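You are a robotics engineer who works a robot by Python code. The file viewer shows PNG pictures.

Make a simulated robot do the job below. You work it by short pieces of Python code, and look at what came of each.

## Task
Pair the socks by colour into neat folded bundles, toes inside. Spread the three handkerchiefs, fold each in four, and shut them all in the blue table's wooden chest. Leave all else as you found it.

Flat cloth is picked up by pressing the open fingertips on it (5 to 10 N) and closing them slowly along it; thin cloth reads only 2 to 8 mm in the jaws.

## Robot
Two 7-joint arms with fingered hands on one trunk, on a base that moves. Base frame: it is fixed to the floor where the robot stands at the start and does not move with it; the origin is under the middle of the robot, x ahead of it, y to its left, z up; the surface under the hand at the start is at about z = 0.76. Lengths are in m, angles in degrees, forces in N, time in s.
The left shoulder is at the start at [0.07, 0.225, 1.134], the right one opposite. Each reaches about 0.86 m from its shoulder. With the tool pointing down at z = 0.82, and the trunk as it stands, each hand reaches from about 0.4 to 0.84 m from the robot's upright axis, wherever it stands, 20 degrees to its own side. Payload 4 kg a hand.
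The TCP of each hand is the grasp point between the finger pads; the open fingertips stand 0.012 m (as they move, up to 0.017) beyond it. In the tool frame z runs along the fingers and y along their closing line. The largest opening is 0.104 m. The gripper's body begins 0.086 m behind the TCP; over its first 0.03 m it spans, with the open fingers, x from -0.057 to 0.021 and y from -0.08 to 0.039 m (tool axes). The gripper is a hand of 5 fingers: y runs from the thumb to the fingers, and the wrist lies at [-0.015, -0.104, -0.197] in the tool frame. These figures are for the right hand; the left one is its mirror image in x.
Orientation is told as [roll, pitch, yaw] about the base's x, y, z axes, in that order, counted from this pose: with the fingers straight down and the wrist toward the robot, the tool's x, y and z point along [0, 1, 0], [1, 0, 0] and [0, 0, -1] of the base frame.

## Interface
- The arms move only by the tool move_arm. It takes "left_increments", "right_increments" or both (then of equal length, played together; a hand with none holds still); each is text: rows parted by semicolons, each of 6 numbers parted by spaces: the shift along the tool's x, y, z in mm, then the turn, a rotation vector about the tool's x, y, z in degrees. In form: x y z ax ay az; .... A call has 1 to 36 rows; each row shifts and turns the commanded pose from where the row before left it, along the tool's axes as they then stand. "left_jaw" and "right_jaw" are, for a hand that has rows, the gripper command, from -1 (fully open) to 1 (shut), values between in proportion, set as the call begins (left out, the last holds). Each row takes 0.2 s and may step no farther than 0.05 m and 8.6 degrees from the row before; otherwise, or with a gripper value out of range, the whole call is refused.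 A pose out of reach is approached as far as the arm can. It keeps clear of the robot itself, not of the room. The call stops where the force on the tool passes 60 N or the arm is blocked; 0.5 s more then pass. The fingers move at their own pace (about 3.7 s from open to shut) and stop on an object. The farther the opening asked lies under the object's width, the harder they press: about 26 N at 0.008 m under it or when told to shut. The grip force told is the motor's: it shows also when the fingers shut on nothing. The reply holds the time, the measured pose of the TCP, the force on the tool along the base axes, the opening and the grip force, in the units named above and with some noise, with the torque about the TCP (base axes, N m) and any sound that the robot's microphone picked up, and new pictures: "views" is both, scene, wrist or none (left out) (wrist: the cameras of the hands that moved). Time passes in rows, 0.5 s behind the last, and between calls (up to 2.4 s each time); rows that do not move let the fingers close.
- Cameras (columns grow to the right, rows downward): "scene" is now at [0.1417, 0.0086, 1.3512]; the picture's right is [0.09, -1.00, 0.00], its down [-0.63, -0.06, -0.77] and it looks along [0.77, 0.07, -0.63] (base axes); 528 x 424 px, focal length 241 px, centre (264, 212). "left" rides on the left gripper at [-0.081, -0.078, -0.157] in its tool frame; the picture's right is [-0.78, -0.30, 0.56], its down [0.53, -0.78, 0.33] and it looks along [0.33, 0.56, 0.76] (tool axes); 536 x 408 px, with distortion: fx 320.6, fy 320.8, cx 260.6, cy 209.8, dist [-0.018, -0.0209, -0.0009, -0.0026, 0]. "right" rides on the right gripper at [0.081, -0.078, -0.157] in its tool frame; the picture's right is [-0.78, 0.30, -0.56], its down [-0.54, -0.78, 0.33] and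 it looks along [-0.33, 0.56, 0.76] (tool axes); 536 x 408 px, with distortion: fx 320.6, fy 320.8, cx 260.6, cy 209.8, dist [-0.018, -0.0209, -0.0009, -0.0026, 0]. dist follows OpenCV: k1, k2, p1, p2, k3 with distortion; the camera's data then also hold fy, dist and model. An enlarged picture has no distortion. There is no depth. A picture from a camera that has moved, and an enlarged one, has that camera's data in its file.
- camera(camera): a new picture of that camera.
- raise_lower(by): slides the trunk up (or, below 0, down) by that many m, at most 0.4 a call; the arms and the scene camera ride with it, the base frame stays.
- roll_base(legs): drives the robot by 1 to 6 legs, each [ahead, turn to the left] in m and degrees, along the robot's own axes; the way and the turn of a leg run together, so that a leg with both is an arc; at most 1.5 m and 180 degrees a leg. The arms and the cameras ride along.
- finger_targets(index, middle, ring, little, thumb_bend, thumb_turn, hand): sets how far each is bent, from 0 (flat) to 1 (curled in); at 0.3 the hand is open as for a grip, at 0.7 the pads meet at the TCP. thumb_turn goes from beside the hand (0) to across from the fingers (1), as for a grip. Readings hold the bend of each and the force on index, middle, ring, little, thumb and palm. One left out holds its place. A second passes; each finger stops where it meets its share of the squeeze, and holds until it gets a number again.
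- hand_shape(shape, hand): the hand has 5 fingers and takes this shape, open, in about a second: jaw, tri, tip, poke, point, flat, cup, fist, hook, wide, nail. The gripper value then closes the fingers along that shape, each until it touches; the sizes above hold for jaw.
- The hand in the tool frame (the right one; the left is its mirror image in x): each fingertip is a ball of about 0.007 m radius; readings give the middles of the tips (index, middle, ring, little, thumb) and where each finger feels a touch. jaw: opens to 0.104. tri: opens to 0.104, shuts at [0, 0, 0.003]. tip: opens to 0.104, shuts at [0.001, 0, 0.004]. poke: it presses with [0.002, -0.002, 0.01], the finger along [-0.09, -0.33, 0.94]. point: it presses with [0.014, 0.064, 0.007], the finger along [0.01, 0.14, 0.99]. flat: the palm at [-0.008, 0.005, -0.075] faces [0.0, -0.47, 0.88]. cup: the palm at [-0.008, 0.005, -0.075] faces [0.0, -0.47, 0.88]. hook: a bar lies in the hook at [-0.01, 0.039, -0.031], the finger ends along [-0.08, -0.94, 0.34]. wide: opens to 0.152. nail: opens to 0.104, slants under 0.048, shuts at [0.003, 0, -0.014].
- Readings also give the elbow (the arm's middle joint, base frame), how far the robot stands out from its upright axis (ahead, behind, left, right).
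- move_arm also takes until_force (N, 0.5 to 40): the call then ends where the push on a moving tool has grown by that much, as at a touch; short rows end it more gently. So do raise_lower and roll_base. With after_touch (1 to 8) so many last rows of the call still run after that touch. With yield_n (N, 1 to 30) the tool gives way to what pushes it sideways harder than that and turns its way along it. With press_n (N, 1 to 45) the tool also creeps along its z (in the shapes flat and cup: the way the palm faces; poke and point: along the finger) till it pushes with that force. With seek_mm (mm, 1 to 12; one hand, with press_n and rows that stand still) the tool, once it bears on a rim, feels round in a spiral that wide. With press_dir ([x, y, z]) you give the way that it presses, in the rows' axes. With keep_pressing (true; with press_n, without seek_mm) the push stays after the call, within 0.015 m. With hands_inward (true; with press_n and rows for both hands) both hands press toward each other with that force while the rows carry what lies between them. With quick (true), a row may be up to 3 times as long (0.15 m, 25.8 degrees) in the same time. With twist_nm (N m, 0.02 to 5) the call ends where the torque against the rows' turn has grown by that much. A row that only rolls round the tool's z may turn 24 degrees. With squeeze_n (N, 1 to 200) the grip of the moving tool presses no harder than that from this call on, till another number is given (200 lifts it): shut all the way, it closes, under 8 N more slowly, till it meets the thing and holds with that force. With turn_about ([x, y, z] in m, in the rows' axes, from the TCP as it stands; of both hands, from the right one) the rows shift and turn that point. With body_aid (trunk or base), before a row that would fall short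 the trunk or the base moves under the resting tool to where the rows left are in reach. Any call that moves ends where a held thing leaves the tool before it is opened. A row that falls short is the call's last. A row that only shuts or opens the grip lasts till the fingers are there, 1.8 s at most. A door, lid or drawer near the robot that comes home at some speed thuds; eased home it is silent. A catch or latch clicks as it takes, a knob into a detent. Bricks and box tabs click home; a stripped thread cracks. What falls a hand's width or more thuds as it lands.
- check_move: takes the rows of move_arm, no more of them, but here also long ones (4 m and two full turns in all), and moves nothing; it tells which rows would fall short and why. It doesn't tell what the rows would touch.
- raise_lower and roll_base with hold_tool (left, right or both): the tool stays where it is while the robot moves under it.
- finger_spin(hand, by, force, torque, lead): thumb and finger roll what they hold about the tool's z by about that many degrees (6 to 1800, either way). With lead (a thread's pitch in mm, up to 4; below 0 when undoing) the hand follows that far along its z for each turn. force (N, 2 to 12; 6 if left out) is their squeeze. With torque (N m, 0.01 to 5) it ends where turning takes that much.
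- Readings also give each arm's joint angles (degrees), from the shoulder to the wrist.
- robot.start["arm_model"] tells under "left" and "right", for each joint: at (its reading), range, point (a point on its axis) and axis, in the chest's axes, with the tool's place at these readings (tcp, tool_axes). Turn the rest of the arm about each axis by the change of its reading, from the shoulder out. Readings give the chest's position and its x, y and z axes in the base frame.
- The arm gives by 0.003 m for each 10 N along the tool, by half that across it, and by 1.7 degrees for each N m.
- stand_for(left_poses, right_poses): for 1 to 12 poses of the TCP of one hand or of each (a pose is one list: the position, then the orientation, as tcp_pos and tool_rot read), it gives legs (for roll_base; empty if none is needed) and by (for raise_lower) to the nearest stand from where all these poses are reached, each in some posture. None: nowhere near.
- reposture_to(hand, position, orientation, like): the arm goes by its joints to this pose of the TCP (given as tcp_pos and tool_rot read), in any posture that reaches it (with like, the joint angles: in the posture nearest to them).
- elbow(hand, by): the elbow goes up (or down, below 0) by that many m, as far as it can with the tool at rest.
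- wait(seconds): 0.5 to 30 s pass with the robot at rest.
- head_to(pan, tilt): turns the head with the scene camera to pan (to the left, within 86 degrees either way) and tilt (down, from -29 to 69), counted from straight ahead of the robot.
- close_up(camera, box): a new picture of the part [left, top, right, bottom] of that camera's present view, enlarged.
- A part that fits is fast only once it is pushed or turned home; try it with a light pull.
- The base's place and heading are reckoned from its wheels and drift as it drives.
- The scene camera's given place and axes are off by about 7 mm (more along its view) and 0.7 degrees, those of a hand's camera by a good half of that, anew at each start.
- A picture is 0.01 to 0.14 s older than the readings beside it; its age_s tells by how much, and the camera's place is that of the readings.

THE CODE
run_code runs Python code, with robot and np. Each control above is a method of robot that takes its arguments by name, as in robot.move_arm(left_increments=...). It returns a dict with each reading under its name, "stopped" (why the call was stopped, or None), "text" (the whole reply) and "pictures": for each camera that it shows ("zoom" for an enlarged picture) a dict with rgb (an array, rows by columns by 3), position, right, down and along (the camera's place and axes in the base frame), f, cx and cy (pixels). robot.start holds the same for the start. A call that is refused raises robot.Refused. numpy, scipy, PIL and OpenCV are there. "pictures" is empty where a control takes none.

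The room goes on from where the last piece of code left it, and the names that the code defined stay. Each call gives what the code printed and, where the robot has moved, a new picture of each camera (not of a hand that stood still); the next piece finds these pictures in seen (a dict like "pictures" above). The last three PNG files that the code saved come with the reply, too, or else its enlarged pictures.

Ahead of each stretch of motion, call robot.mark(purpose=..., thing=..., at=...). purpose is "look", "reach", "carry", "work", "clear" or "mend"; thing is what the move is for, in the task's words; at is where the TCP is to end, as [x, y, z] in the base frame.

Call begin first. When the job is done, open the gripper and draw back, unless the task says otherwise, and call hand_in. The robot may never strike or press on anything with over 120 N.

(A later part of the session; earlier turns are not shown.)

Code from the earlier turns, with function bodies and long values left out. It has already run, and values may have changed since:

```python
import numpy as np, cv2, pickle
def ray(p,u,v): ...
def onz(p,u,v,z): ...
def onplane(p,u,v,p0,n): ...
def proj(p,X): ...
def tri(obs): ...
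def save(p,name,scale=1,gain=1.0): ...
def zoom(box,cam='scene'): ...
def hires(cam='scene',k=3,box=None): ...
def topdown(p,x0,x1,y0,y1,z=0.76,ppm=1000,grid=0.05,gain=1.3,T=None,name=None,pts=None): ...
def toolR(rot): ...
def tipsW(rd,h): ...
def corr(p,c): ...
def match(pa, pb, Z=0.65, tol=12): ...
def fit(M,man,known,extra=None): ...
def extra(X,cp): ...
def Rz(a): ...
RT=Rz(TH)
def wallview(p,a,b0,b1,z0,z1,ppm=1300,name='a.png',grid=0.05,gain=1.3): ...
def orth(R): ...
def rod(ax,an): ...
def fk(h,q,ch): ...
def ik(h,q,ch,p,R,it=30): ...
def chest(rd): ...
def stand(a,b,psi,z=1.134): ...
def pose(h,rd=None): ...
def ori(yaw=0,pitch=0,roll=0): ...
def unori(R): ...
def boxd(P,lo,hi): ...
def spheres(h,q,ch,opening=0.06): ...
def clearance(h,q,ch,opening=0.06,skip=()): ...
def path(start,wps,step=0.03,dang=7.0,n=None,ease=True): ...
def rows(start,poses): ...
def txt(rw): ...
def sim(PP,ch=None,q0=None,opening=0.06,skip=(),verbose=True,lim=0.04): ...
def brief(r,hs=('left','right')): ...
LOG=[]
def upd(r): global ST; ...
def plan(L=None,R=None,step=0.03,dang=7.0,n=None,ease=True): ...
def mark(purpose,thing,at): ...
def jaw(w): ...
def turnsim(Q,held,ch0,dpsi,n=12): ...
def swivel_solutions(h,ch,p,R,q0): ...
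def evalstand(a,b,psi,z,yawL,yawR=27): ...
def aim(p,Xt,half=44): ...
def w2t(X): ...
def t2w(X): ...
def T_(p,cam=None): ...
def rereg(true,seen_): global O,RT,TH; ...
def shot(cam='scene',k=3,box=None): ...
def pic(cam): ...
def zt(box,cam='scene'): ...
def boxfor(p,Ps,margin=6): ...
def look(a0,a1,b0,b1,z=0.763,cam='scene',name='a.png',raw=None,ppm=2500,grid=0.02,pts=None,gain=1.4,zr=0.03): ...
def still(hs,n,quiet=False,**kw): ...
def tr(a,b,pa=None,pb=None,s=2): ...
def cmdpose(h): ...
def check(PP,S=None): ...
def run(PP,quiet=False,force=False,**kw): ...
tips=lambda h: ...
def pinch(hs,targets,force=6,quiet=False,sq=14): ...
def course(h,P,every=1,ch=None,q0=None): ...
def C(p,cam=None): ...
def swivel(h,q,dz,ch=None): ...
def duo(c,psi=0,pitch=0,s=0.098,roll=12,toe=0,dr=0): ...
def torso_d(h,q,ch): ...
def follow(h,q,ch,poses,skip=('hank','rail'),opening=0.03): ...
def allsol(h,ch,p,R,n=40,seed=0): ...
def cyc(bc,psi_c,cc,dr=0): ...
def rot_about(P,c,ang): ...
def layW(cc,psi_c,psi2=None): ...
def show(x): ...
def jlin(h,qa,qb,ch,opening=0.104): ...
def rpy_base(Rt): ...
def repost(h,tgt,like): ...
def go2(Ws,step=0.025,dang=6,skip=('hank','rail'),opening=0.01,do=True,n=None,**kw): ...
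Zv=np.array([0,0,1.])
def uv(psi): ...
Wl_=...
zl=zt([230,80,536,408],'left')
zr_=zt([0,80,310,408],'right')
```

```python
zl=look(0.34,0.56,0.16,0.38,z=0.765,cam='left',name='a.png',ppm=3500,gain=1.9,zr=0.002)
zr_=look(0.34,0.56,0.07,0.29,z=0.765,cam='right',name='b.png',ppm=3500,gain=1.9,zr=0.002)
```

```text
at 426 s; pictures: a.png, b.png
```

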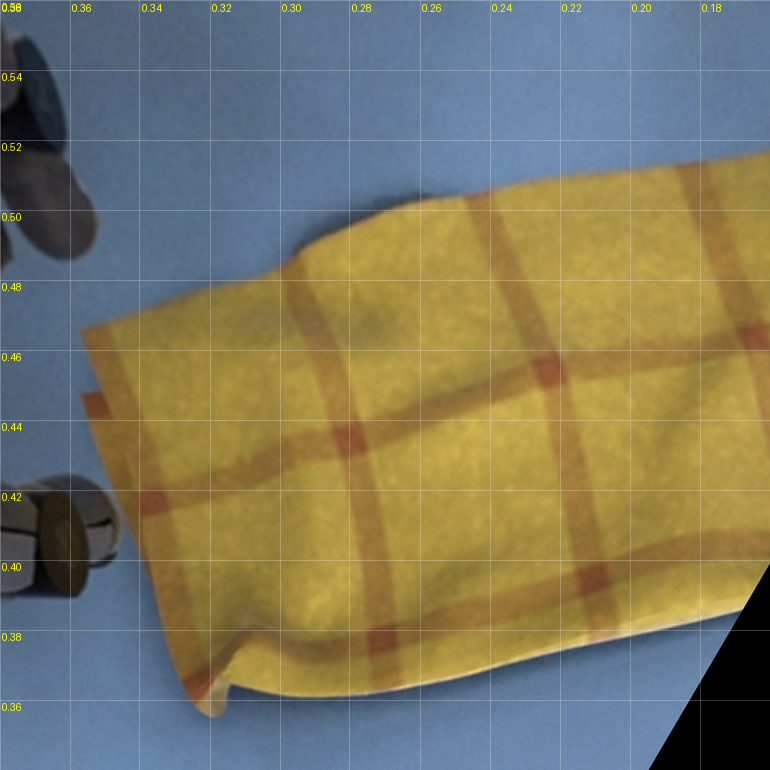

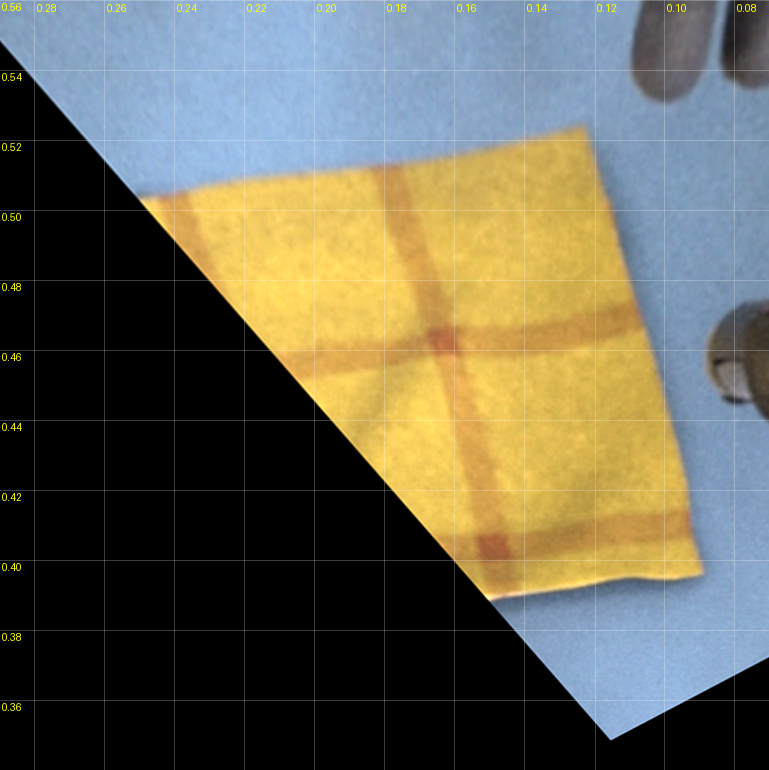

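```python
mL=np.array([0.463,0.320,0]); mR=np.array([0.505,0.1415,0]); RL=ori(0,1.5,-2.5); RR=ori(25,1.5,2.5)
mark('mend','yellow handkerchief, corners of the top layer',mL+0.775*Zv)
PP=plan(L=[(mL+0.815*Zv,RL),(mL+0.79*Zv,RL),(mL+0.778*Zv,RL)],R=[(mR+0.815*Zv,RR),(mR+0.79*Zv,RR),(mR+0.778*Zv,RR)],step=0.018)
sim(PP,opening=0.026); r=run(PP,left_jaw=jaw(0.027),right_jaw=jaw(0.027))
zl=look(0.41,0.53,0.26,0.38,z=0.764,cam='left',name='a.png',pts=tips('left'),ppm=4500,gain=1.9,zr=0.002)
zr_=look(0.45,0.57,0.08,0.20,z=0.764,cam='right',name='b.png',pts=tips('right'),ppm=4500,gain=1.9,zr=0.002)
print(np.round(tips('left'),4),np.round(tips('right'),4))
```

```text
left n 8 err 0.0001 q [ 28.  32. -38.  73.  51. -44. -10.] elbow [0.052 0.294 1.03 ] max b 0.318 {'table': (0.035, 'thumb', 7)}
right n 8 err 0.0002 q [ 38.   4. -70.  72.   1. -67.  73.] elbow [ 0.39  -0.232  1.018] max b -0.232 {'table': (0.035, 'thumb', 7)}
between arms (np.float64(0.015), 'cam', 'cam', 4)
t 427.7 stopped None {}
  left [0.4638 0.3192 0.778 ] [ 0.   1.4 -2.5] F [-0.9, -0.5, -0.1] w 0.027 g 0.1 [0.0, 0.0, 0.0, 0.0, 0.0, 0.0] elb [0.053 0.294 1.031] q [27.9, 32.1, -38.0, 73.0, 50.5, -44.1, -10.3]
  right [0.505  0.1419 0.7779] [25.   1.7  2.5] F [1.0, -0.9, 1.7] w 0.0281 g 0.1 [0.0, 0.1, 0.0, 0.1, 0.1, 0.0] elb [ 0.391 -0.233  1.02 ] q [37.9, 4.4, -70.2, 71.6, 1.0, -66.5, 73.0]
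[[0.485  0.3135 0.7749]
 [0.4835 0.3299 0.7734]
 [0.4848 0.3472 0.7774]
 [0.4877 0.3619 0.7892]
 [0.443  0.3184 0.7745]] [[0.5222 0.1563 0.7754]
 [0.5291 0.1411 0.7745]
 [0.5357 0.1259 0.7767]
 [0.5458 0.1127 0.7892]
 [0.4861 0.1333 0.7747]]
at 428 s; pictures: scene, right, left, a.png, b.png
```

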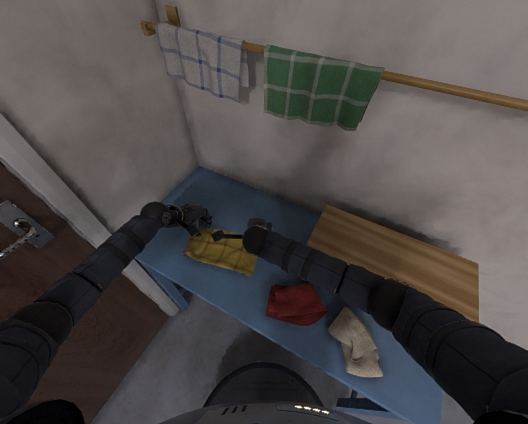

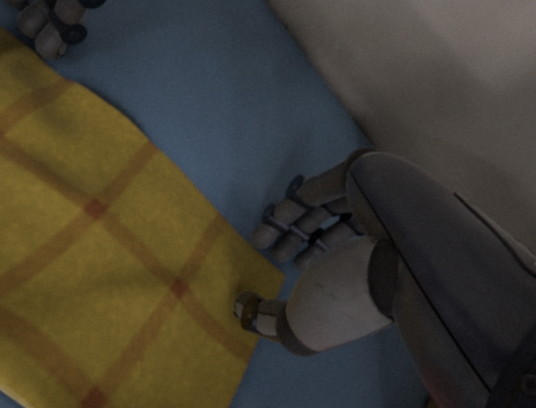

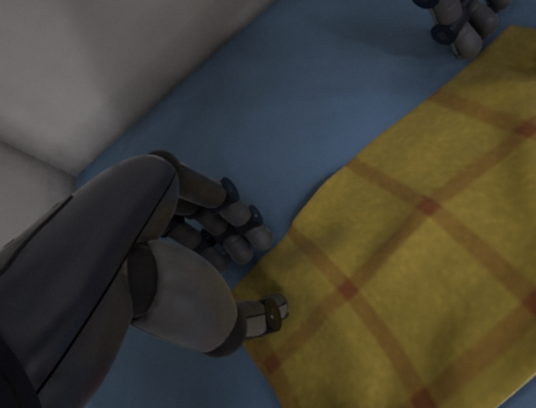

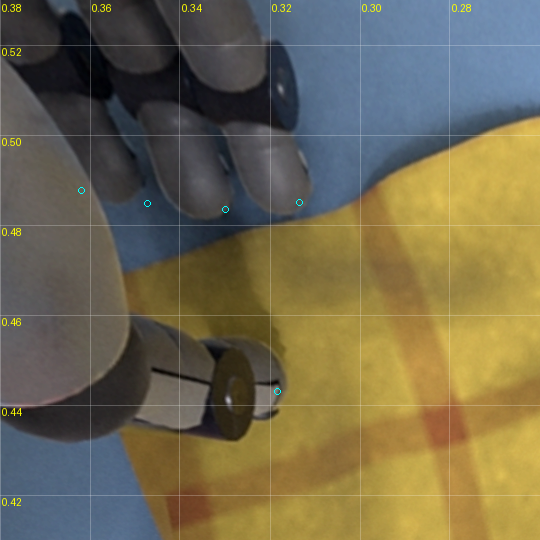

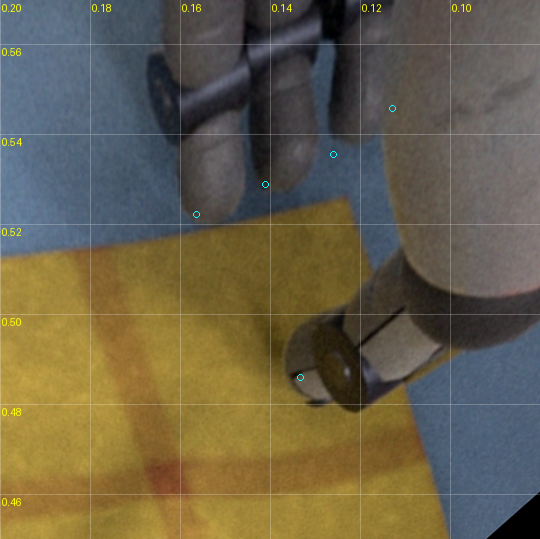

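```python
r=pinch(['left','right'],[(mL+[0.003,0,0.7745],RL),(mR+[0.003,0.001,0.7735],RR)],force=7,sq=10)
pL=pose('left')[0]; pR=pose('right')[0]; u_=uv(13)
r=run(plan(L=[(pL-0.008*u_+0.03*Zv,ori(2,2,-3))],R=[(pR-0.008*u_+0.03*Zv,ori(23,2,3))],step=0.01))
zl=zt([190,80,536,380],'left'); save(zl,'b.png',2,1.8)
zr_=zt([0,80,346,380],'right'); save(zr_,'c.png',2,1.8)
zs=look(0.33,0.61,0.04,0.38,z=0.765,name=None,raw='a.png',zr=0.05,gain=1.6)
```

```text
t 431.3 stopped None {}
  left [0.4666 0.3195 0.7732] [ 0.   1.6 -2.3] F [-1.0, -1.6, 5.1] w 0.0 g 10.3 [0.0, 0.0, 0.1, 0.0, 0.0, 0.0] elb [0.057 0.291 1.029] q [28.3, 31.2, -38.2, 71.2, 50.7, -43.2, -11.3]
  right [0.5071 0.1436 0.7714] [25.1  1.3  2.7] F [-0.8, -1.0, 4.1] w 0.0 g 10.2 [0.0, 0.0, 0.1, 0.1, 0.0, 0.1] elb [ 0.389 -0.229  1.02 ] q [38.0, 3.7, -69.9, 69.2, 1.4, -64.8, 72.5]
left [[-0.0065, -0.0011, 0.003], [0.0112, 0.0026, 0.0048], [0.0279, 0.0003, 0.0006], [0.0432, 0.0014, -0.0123], [0.0, -0.0076, 0.0032]]
right [[0.0063, 0.0035, 0.0042], [-0.0108, 0.0021, 0.0027], [-0.0267, -0.0004, 0.0004], [-0.0414, 0.0014, -0.0115], [-0.0013, -0.0026, 0.0032]]
t 432.9 stopped None {}
  left [0.4594 0.3182 0.8029] [ 2.   1.9 -3.1] F [-1.2, 0.6, -2.7] w 0.0 g 9.9 [0.0, 0.0, 0.1, 0.0, 0.0, 0.0] elb [0.041 0.299 1.034] q [26.8, 34.2, -36.3, 79.1, 48.3, -47.0, -4.6]
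  right [0.4991 0.1419 0.8011] [23.1  2.2  2.6] F [1.5, -0.1, 0.1] w 0.0 g 3.3 [0.0, 0.1, 0.0, 0.1, 0.0, 0.1] elb [ 0.39  -0.234  1.019] q [37.6, 4.5, -68.8, 76.3, 0.0, -71.9, 73.6]
at 434 s; pictures: scene, right, left, b.png, c.png, a.png
```

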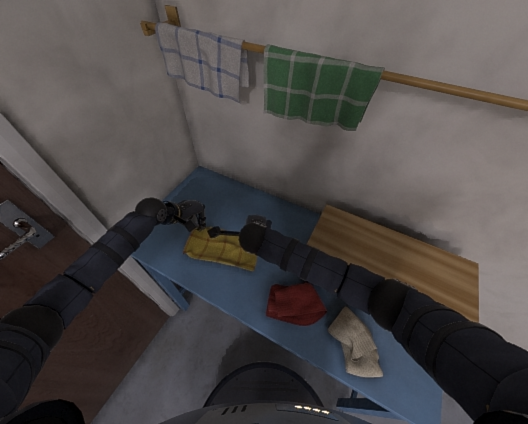

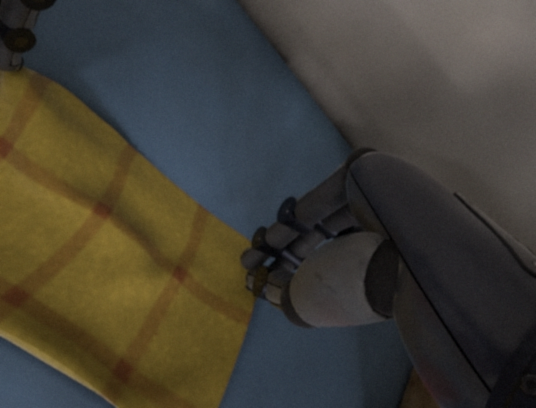

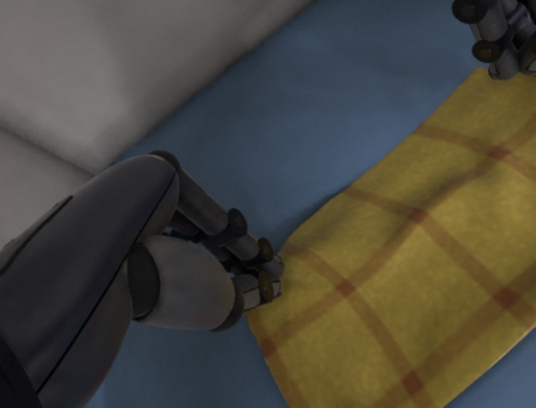

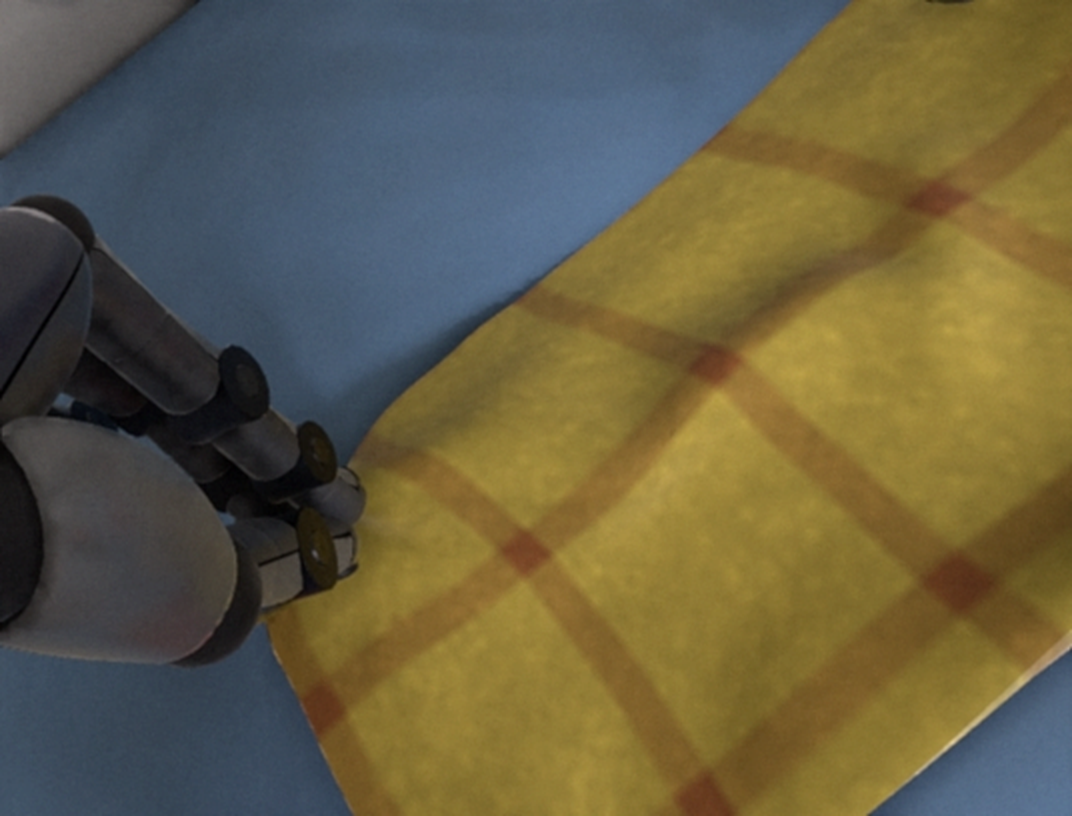

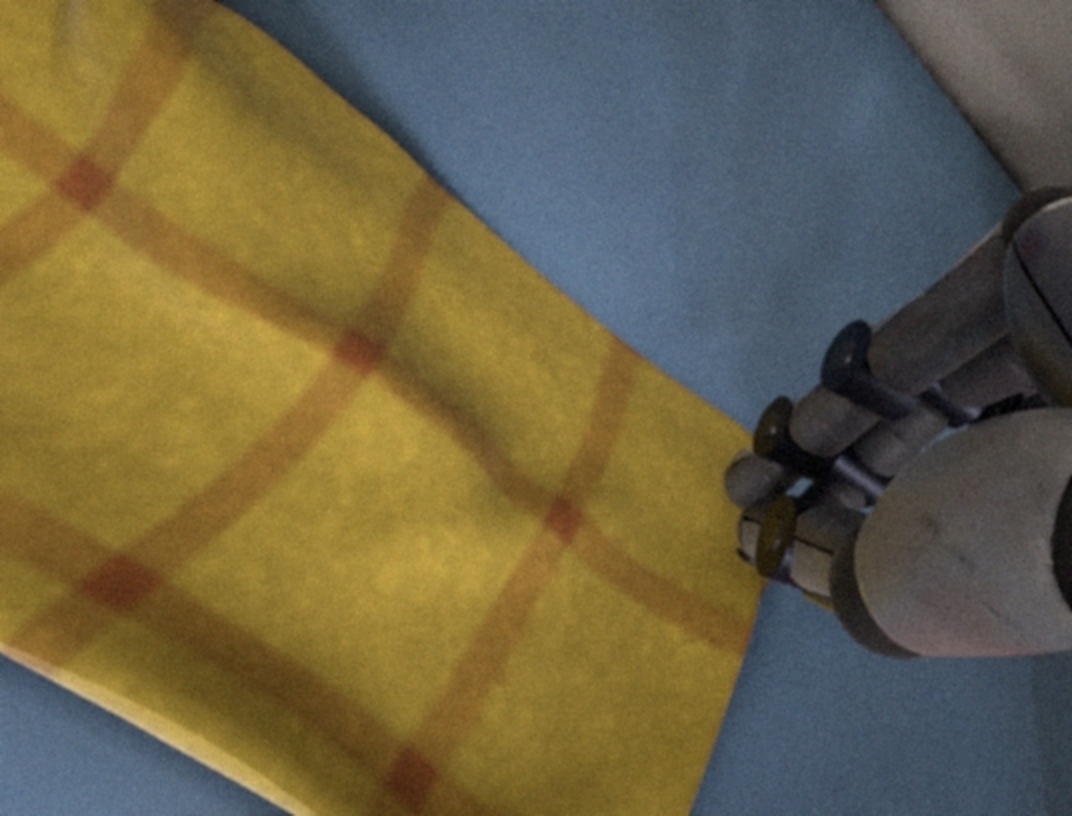

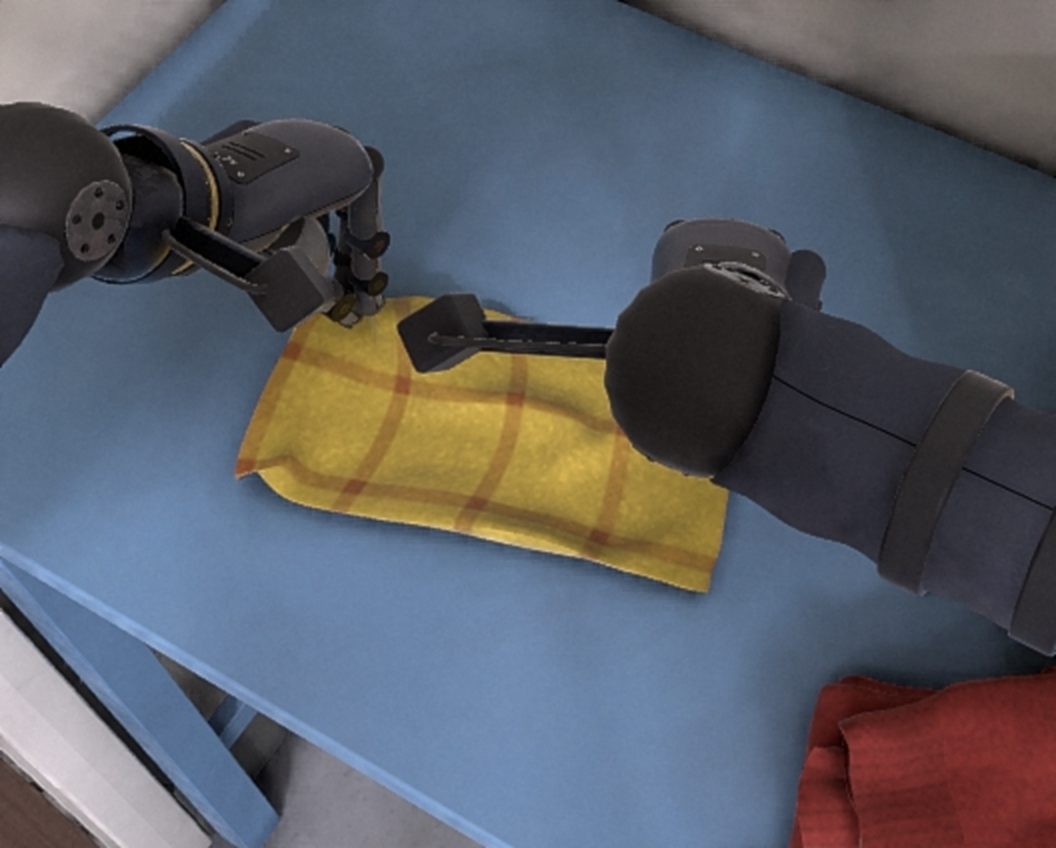

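```python
def loadinfo(r0,r1,h):
    p,R=pose(h,r1); F=(np.array(r1[h+'_ft_force'])-r0[h+'_ft_force'])@RT; M_=(np.array(r1[h+'_ft_torque'])-r0[h+'_ft_torque'])@RT
    Ft=R.T@F; Mt=R.T@M_
    return 'ori %s w %.3f F_tool %s M_tool %s  centre y %.3f x %.3f'%(unori(R),r1[h+'_width'],Ft.round(1),Mt.round(3),(Mt[0]+0.011*Ft[1])/Ft[2],-(Mt[1]-0.011*Ft[0])/Ft[2])
for i,x in enumerate(LOG):
    if x['clock']>392: print(i,x['clock'],[ (round(pose(h,x)[0][2],4),x[h+'_width'],x[h+'_ft_force'][2],x[h+'_ft_torque']) for h in('left','right')])
```

```text
139 393.6 [(np.float64(0.7763), 0.0372, 0.5, [-0.04, -0.13, -0.07]), (np.float64(0.7769), 0.0342, 0.1, [0.25, 0.21, 0.25])]
140 394.7 [(np.float64(0.7731), 0.0361, 6.0, [-0.16, -0.09, -0.11]), (np.float64(0.7716), 0.0369, 4.6, [0.35, 0.12, 0.2])]
141 397.0 [(np.float64(0.7736), 0.0, 4.7, [-0.02, -0.25, -0.11]), (np.float64(0.7724), 0.0, 6.1, [0.31, 0.15, 0.14])]
142 400.6 [(np.float64(0.9043), 0.0, -0.6, [-0.07, -0.11, -0.18]), (np.float64(0.9049), 0.0, 0.1, [0.26, -0.17, 0.11])]
143 405.2 [(np.float64(0.8029), 0.0479, 1.6, [-0.18, -0.24, -0.27]), (np.float64(0.8497), 0.0, -1.1, [0.62, -0.1, 0.06])]
144 406.3 [(np.float64(0.7751), 0.0479, 0.1, [0.09, 0.01, 0.04]), (np.float64(0.8498), 0.0, -1.1, [0.64, -0.13, 0.03])]
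145 407.1 [(np.float64(0.773), 0.0483, 5.7, [-0.08, 0.03, 0.06]), (np.float64(0.8503), 0.0, -0.8, [0.64, -0.07, 0.08])]
146 409.8 [(np.float64(0.7733), 0.0, 5.6, [0.12, 0.06, 0.11]), (np.float64(0.8502), 0.0, -0.7, [0.54, -0.05, 0.1])]
147 411.5 [(np.float64(0.8429), 0.0, -1.0, [0.08, -0.03, -0.04]), (np.float64(0.9005), 0.0, -2.2, [0.57, 0.1, 0.43])]
148 414.6 [(np.float64(0.9196), 0.0, -1.8, [0.14, 0.02, 0.04]), (np.float64(0.92), 0.0, -0.6, [0.49, 0.0, 0.48])]
149 420.3 [(np.float64(0.7851), 0.0, -0.2, [0.04, 0.11, -0.26]), (np.float64(0.7848), 0.0, 0.4, [0.13, -0.03, 0.36])]
150 422.0 [(np.float64(0.7852), 0.0, -1.6, [0.21, -0.12, -0.16]), (np.float64(0.7856), 0.0, -0.4, [0.32, -0.14, 0.19])]
151 423.8 [(np.float64(0.7859), 0.0255, -0.7, [-0.01, 0.15, -0.38]), (np.float64(0.7865), 0.0251, -1.3, [0.31, -0.07, 0.44])]
152 425.6 [(np.float64(0.8598), 0.0372, -1.9, [0.14, -0.43, -0.17]), (np.float64(0.8602), 0.0369, 0.1, [0.16, -0.21, 0.04])]
153 427.7 [(np.float64(0.778), 0.027, -0.1, [0.09, -0.05, 0.01]), (np.float64(0.7779), 0.0281, 1.7, [0.15, -0.03, 0.16])]
154 428.2 [(np.float64(0.7737), 0.027, 2.3, [0.1, 0.05, 0.04]), (np.float64(0.7735), 0.0281, 1.1, [0.25, -0.34, 0.04])]
155 429.1 [(np.float64(0.7728), 0.0274, 4.0, [0.1, 0.15, 0.01]), (np.float64(0.7718), 0.0281, 5.6, [0.21, -0.16, 0.11])]
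156 431.3 [(np.float64(0.7732), 0.0, 5.1, [0.22, -0.05, 0.03]), (np.float64(0.7714), 0.0, 4.1, [0.22, -0.18, 0.04])]
157 432.9 [(np.float64(0.8029), 0.0, -2.7, [-0.12, -0.33, -0.05]), (np.float64(0.8011), 0.0, 0.1, [0.05, -0.02, 0.15])]
at 434 s; pictures: none, as the robot has not moved
```

```python
zs=look(0.33,0.58,0.06,0.38,z=0.765,name='a.png',raw=None,zr=0.03,ppm=3000,gain=1.6)
zl=look(0.34,0.56,0.16,0.38,z=0.765,cam='left',name='b.png',ppm=3500,gain=1.9,zr=0.002)
zr_=look(0.34,0.56,0.07,0.29,z=0.765,cam='right',name='c.png',ppm=3500,gain=1.9,zr=0.002)
```

```text
at 434 s; pictures: a.png, b.png, c.png
```

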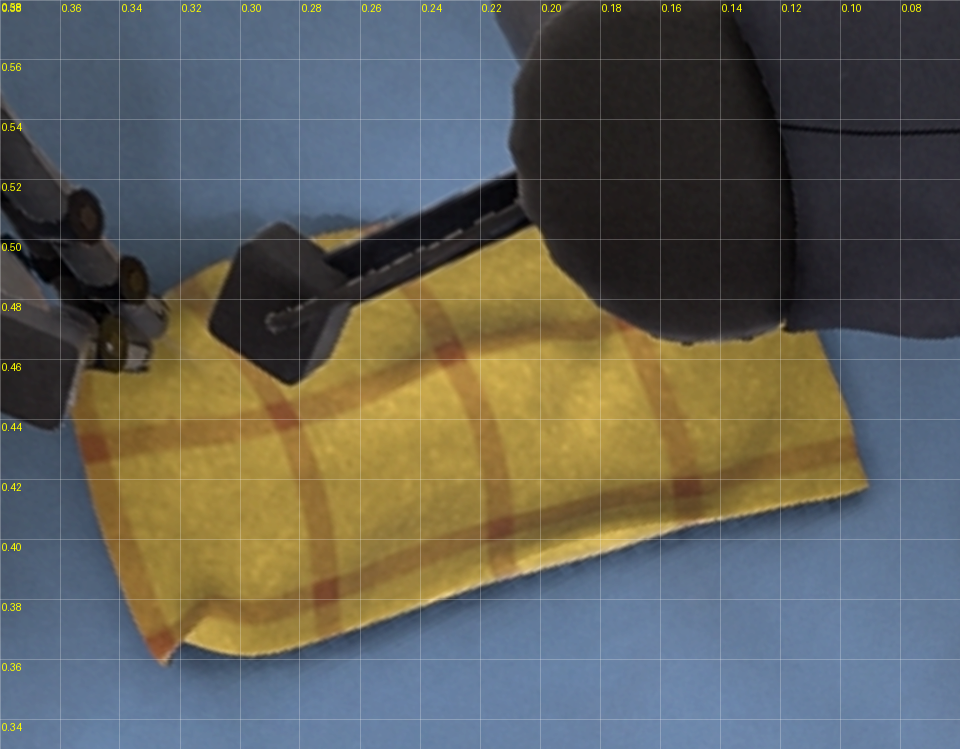

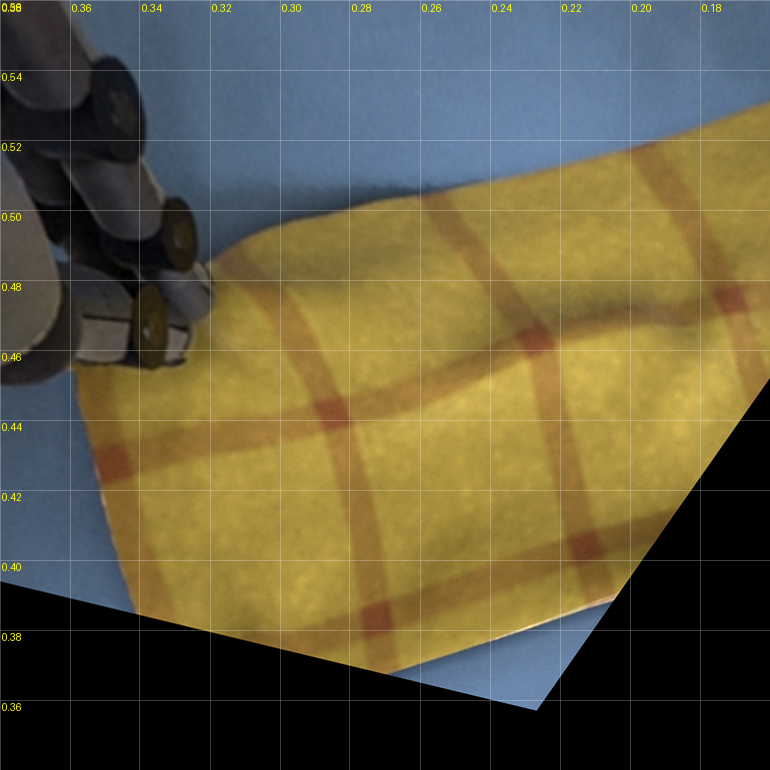

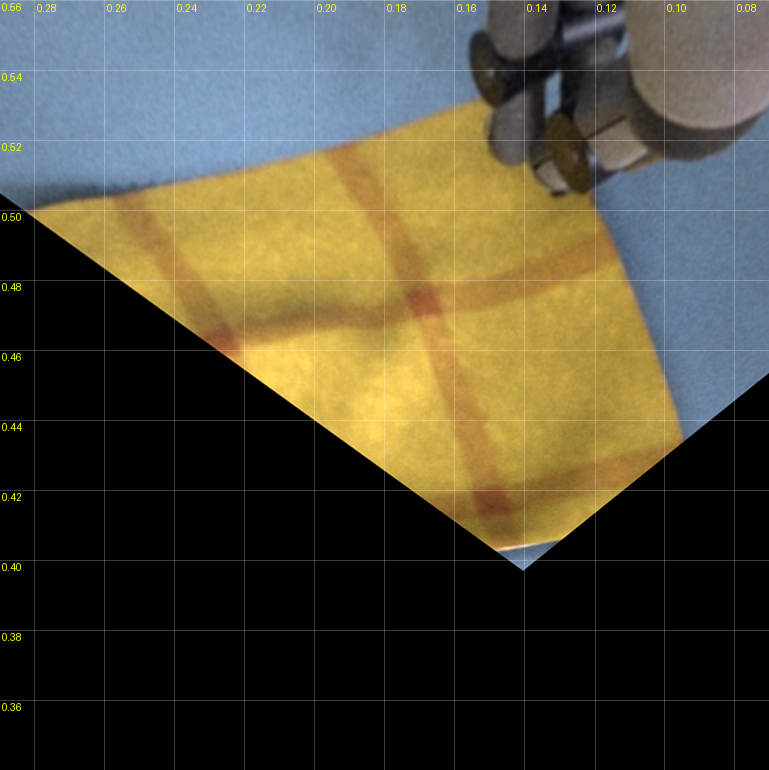

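```python
zs=look(0.42,0.50,0.28,0.37,z=0.765,name=None,raw='a.png',zr=0.05,gain=1.9)
zl=zt([220,200,360,330],'left'); save(zl,'b.png',2,2.0)
zr_=zt([0,20,140,160],'right'); save(zr_,'c.png',2,2.0)
```

```text
at 434 s; pictures: a.png, b.png, c.png
```

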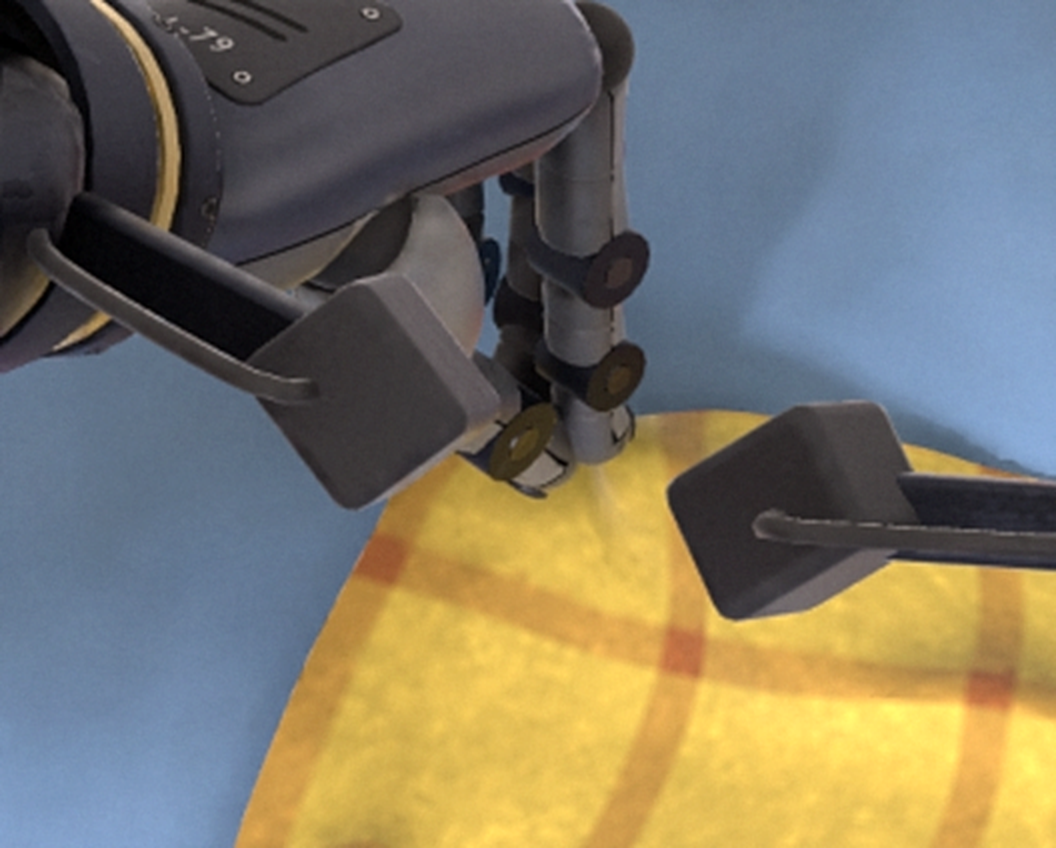

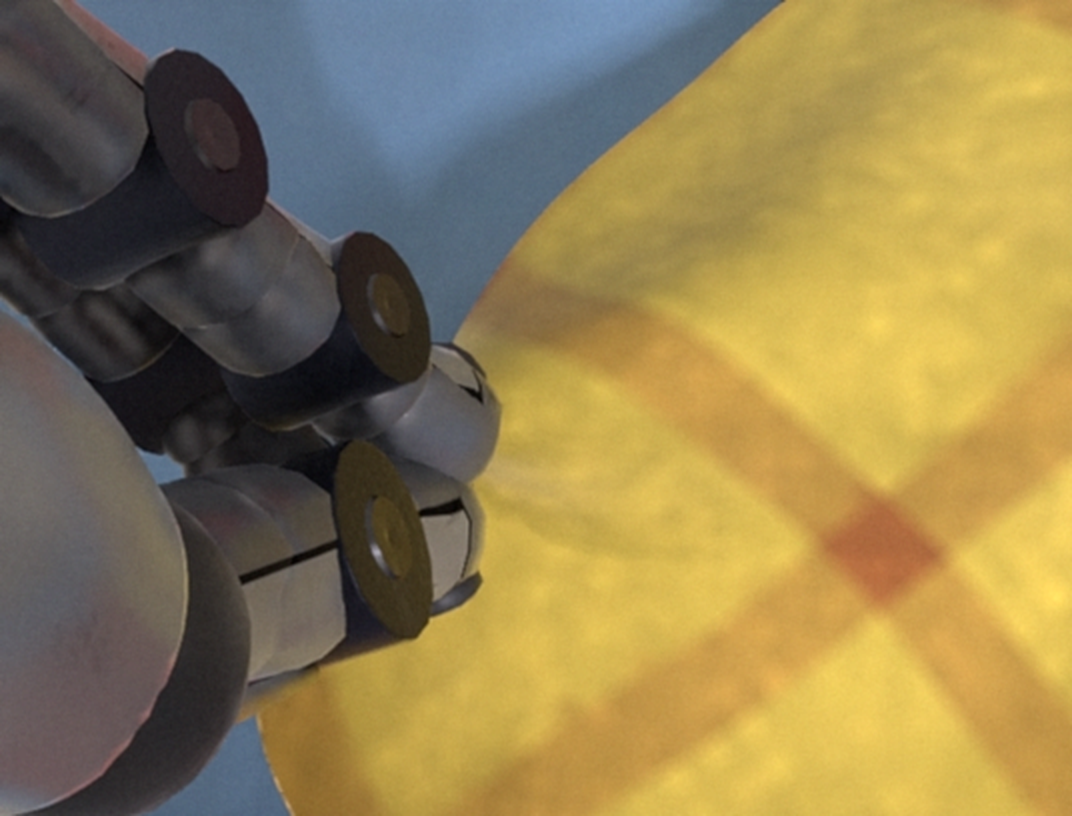

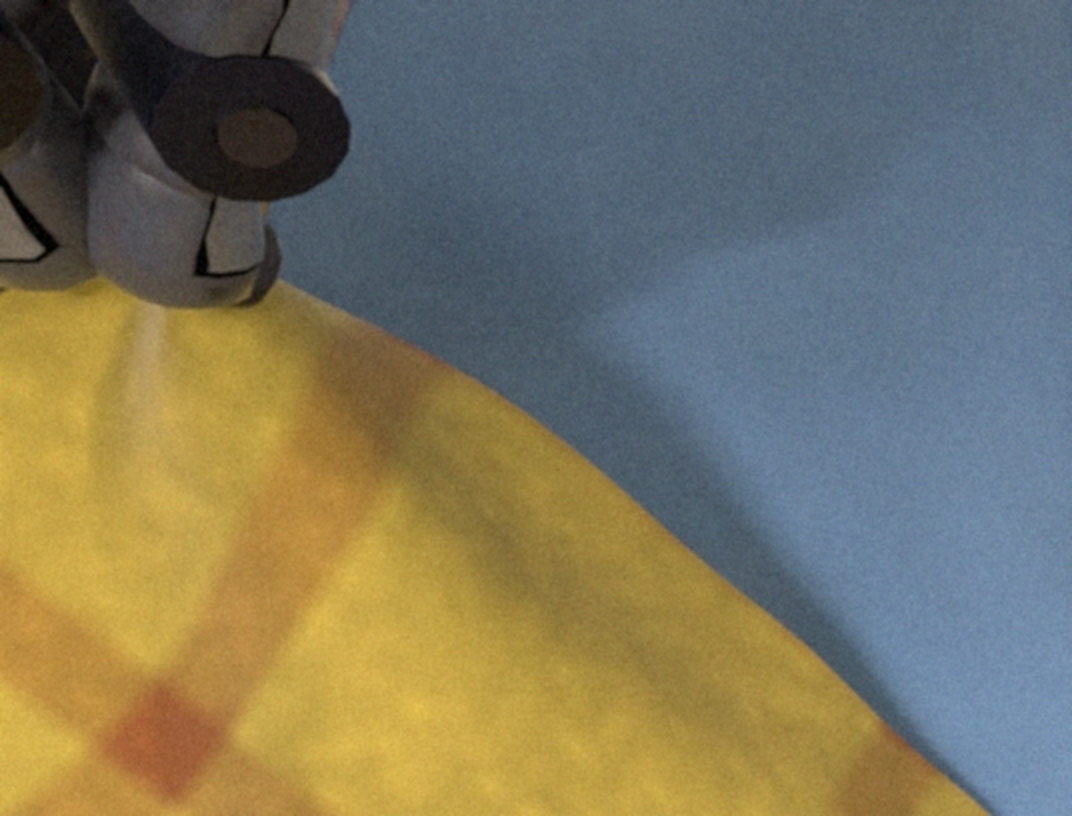

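```python
mR=np.array([0.5085,0.155,0]); RR=ori(24,-1,0); pL=pose('left')[0]
PP=plan(L=[(pL+[0.003,0,-0.004],ori(-4,2,-9))],R=[(mR+0.80*Zv,RR),(mR+0.785*Zv,RR),(mR+0.778*Zv,RR)],n=7)
sim(PP,opening=0.026); r=run(PP,right_jaw=jaw(0.025))
zr_=look(0.46,0.58,0.09,0.21,z=0.764,cam='right',name='b.png',pts=tips('right'),ppm=4500,gain=1.9,zr=0.002)
print(np.round(tips('right'),4))
```

```text
left n 7 err 0.0001 q [ 30.  34. -36.  71.  65. -48. -21.] elbow [0.056 0.303 1.04 ] max b 0.303 {}
right n 7 err 0.0002 q [ 40.  -0. -69.  65.   3. -68.  70.] elbow [ 0.387 -0.204  1.028] max b -0.204 {'table': (0.037, 'thumb', 6)}
between arms (np.float64(0.003), 'cam', 'cam', 1)
t 435.9 stopped None {}
  left [0.4627 0.3181 0.7989] [-3.7  1.9 -9.3] F [1.6, 0.1, 0.8] w 0.0 g 10.2 [0.0, 0.0, 0.1, 0.0, 0.0, 0.0] elb [0.056 0.302 1.04 ] q [30.0, 33.3, -36.0, 70.8, 65.1, -48.2, -20.8]
  right [0.5084 0.155  0.778 ] [24.  -1.1  0.1] F [1.1, -1.6, 2.2] w 0.0243 g 0.1 [0.0, 0.1, 0.0, 0.1, 0.0, 0.1] elb [ 0.386 -0.205  1.027] q [39.7, -0.3, -68.3, 64.9, 3.0, -68.3, 69.6]
[[0.523  0.1676 0.7741]
 [0.5302 0.1528 0.7732]
 [0.538  0.138  0.7779]
 [0.5455 0.1259 0.7893]
 [0.4889 0.147  0.775 ]]
at 436 s; pictures: scene, right, left, b.png
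```

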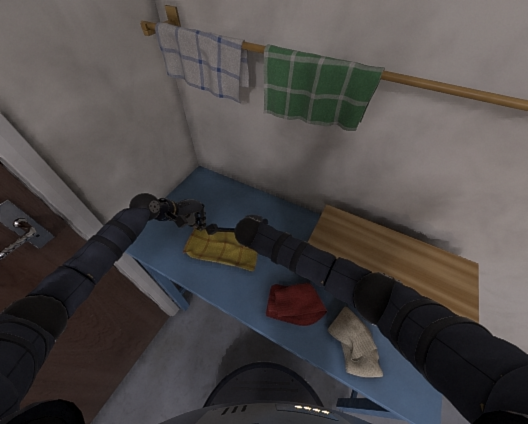

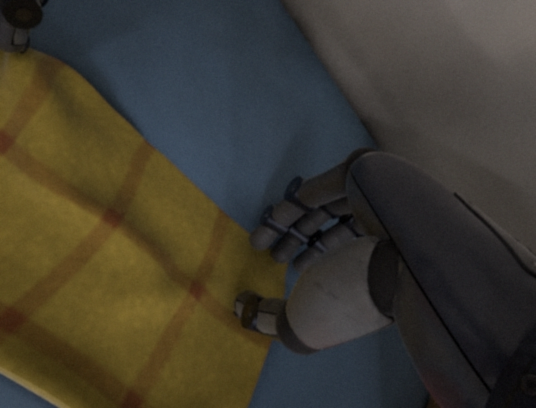

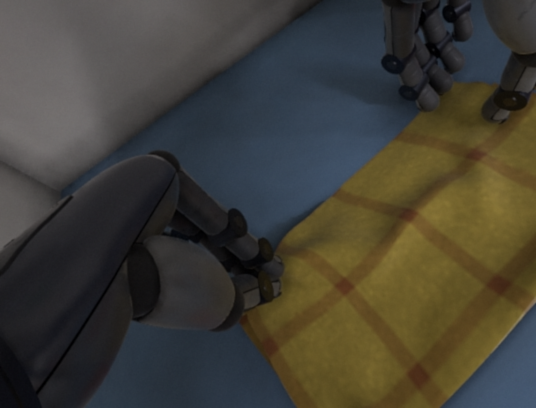

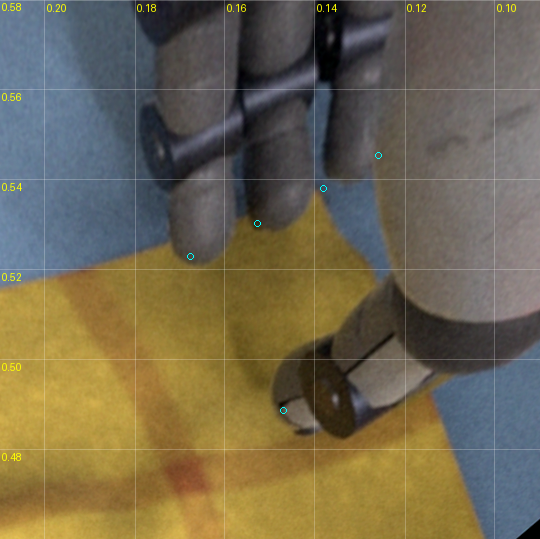

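```python
r=pinch('right',(mR+[-0.001,0,0.7735],RR),force=8,sq=10)
pL=pose('left')[0]; pR=pose('right')[0]; u_=uv(15); pL[2]=pR[2]=0
r=run(plan(L=[(pL-0.02*u_+0.822*Zv,ori(2,2,-9))],R=[(pR-0.004*u_+0.79*Zv,ori(24,0,2)),(pR-0.025*u_+0.822*Zv,ori(24,2,8))],step=0.01))
zl=zt([190,20,536,380],'left'); save(zl,'b.png',2,1.8)
zr_=zt([0,20,346,380],'right'); save(zr_,'c.png',2,1.8)
zs=look(0.33,0.61,0.04,0.38,z=0.765,name=None,raw='a.png',zr=0.05,gain=1.6)
```

```text
t 439.6 stopped None {}
  right [0.5069 0.1568 0.772 ] [24.1 -1.   0.2] F [-0.2, -1.4, 6.6] w 0.0 g 9.9 [0.1, 0.1, 0.0, 0.0, 0.1, 0.1] elb [ 0.383 -0.202  1.026] q [39.4, -1.0, -68.3, 63.2, 2.5, -67.0, 69.9]
right [[0.006, 0.0022, 0.004], [-0.0107, 0.0022, 0.0051], [-0.0274, 0.0, 0.0011], [-0.0426, 0.0024, -0.0121], [-0.0002, -0.0106, 0.004]]
t 441.7 stopped None {}
  left [0.443  0.3133 0.8222] [ 1.5  2.  -9.2] F [1.9, -0.2, -0.8] w 0.0 g 9.2 [0.0, 0.0, 0.0, 0.1, 0.0, 0.0] elb [0.025 0.31  1.041] q [25.5, 37.7, -34.3, 82.3, 57.9, -49.0, -6.9]
  right [0.4818 0.1508 0.8218] [23.7  1.9  8. ] F [2.4, -1.6, -1.1] w 0.0 g 10.0 [0.0, 0.0, 0.1, 0.1, 0.1, 0.0] elb [ 0.385 -0.243  1.012] q [35.5, 5.5, -66.0, 82.1, 0.4, -71.6, 73.4]
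at 442 s; pictures: scene, right, left, b.png, c.png, a.png
```

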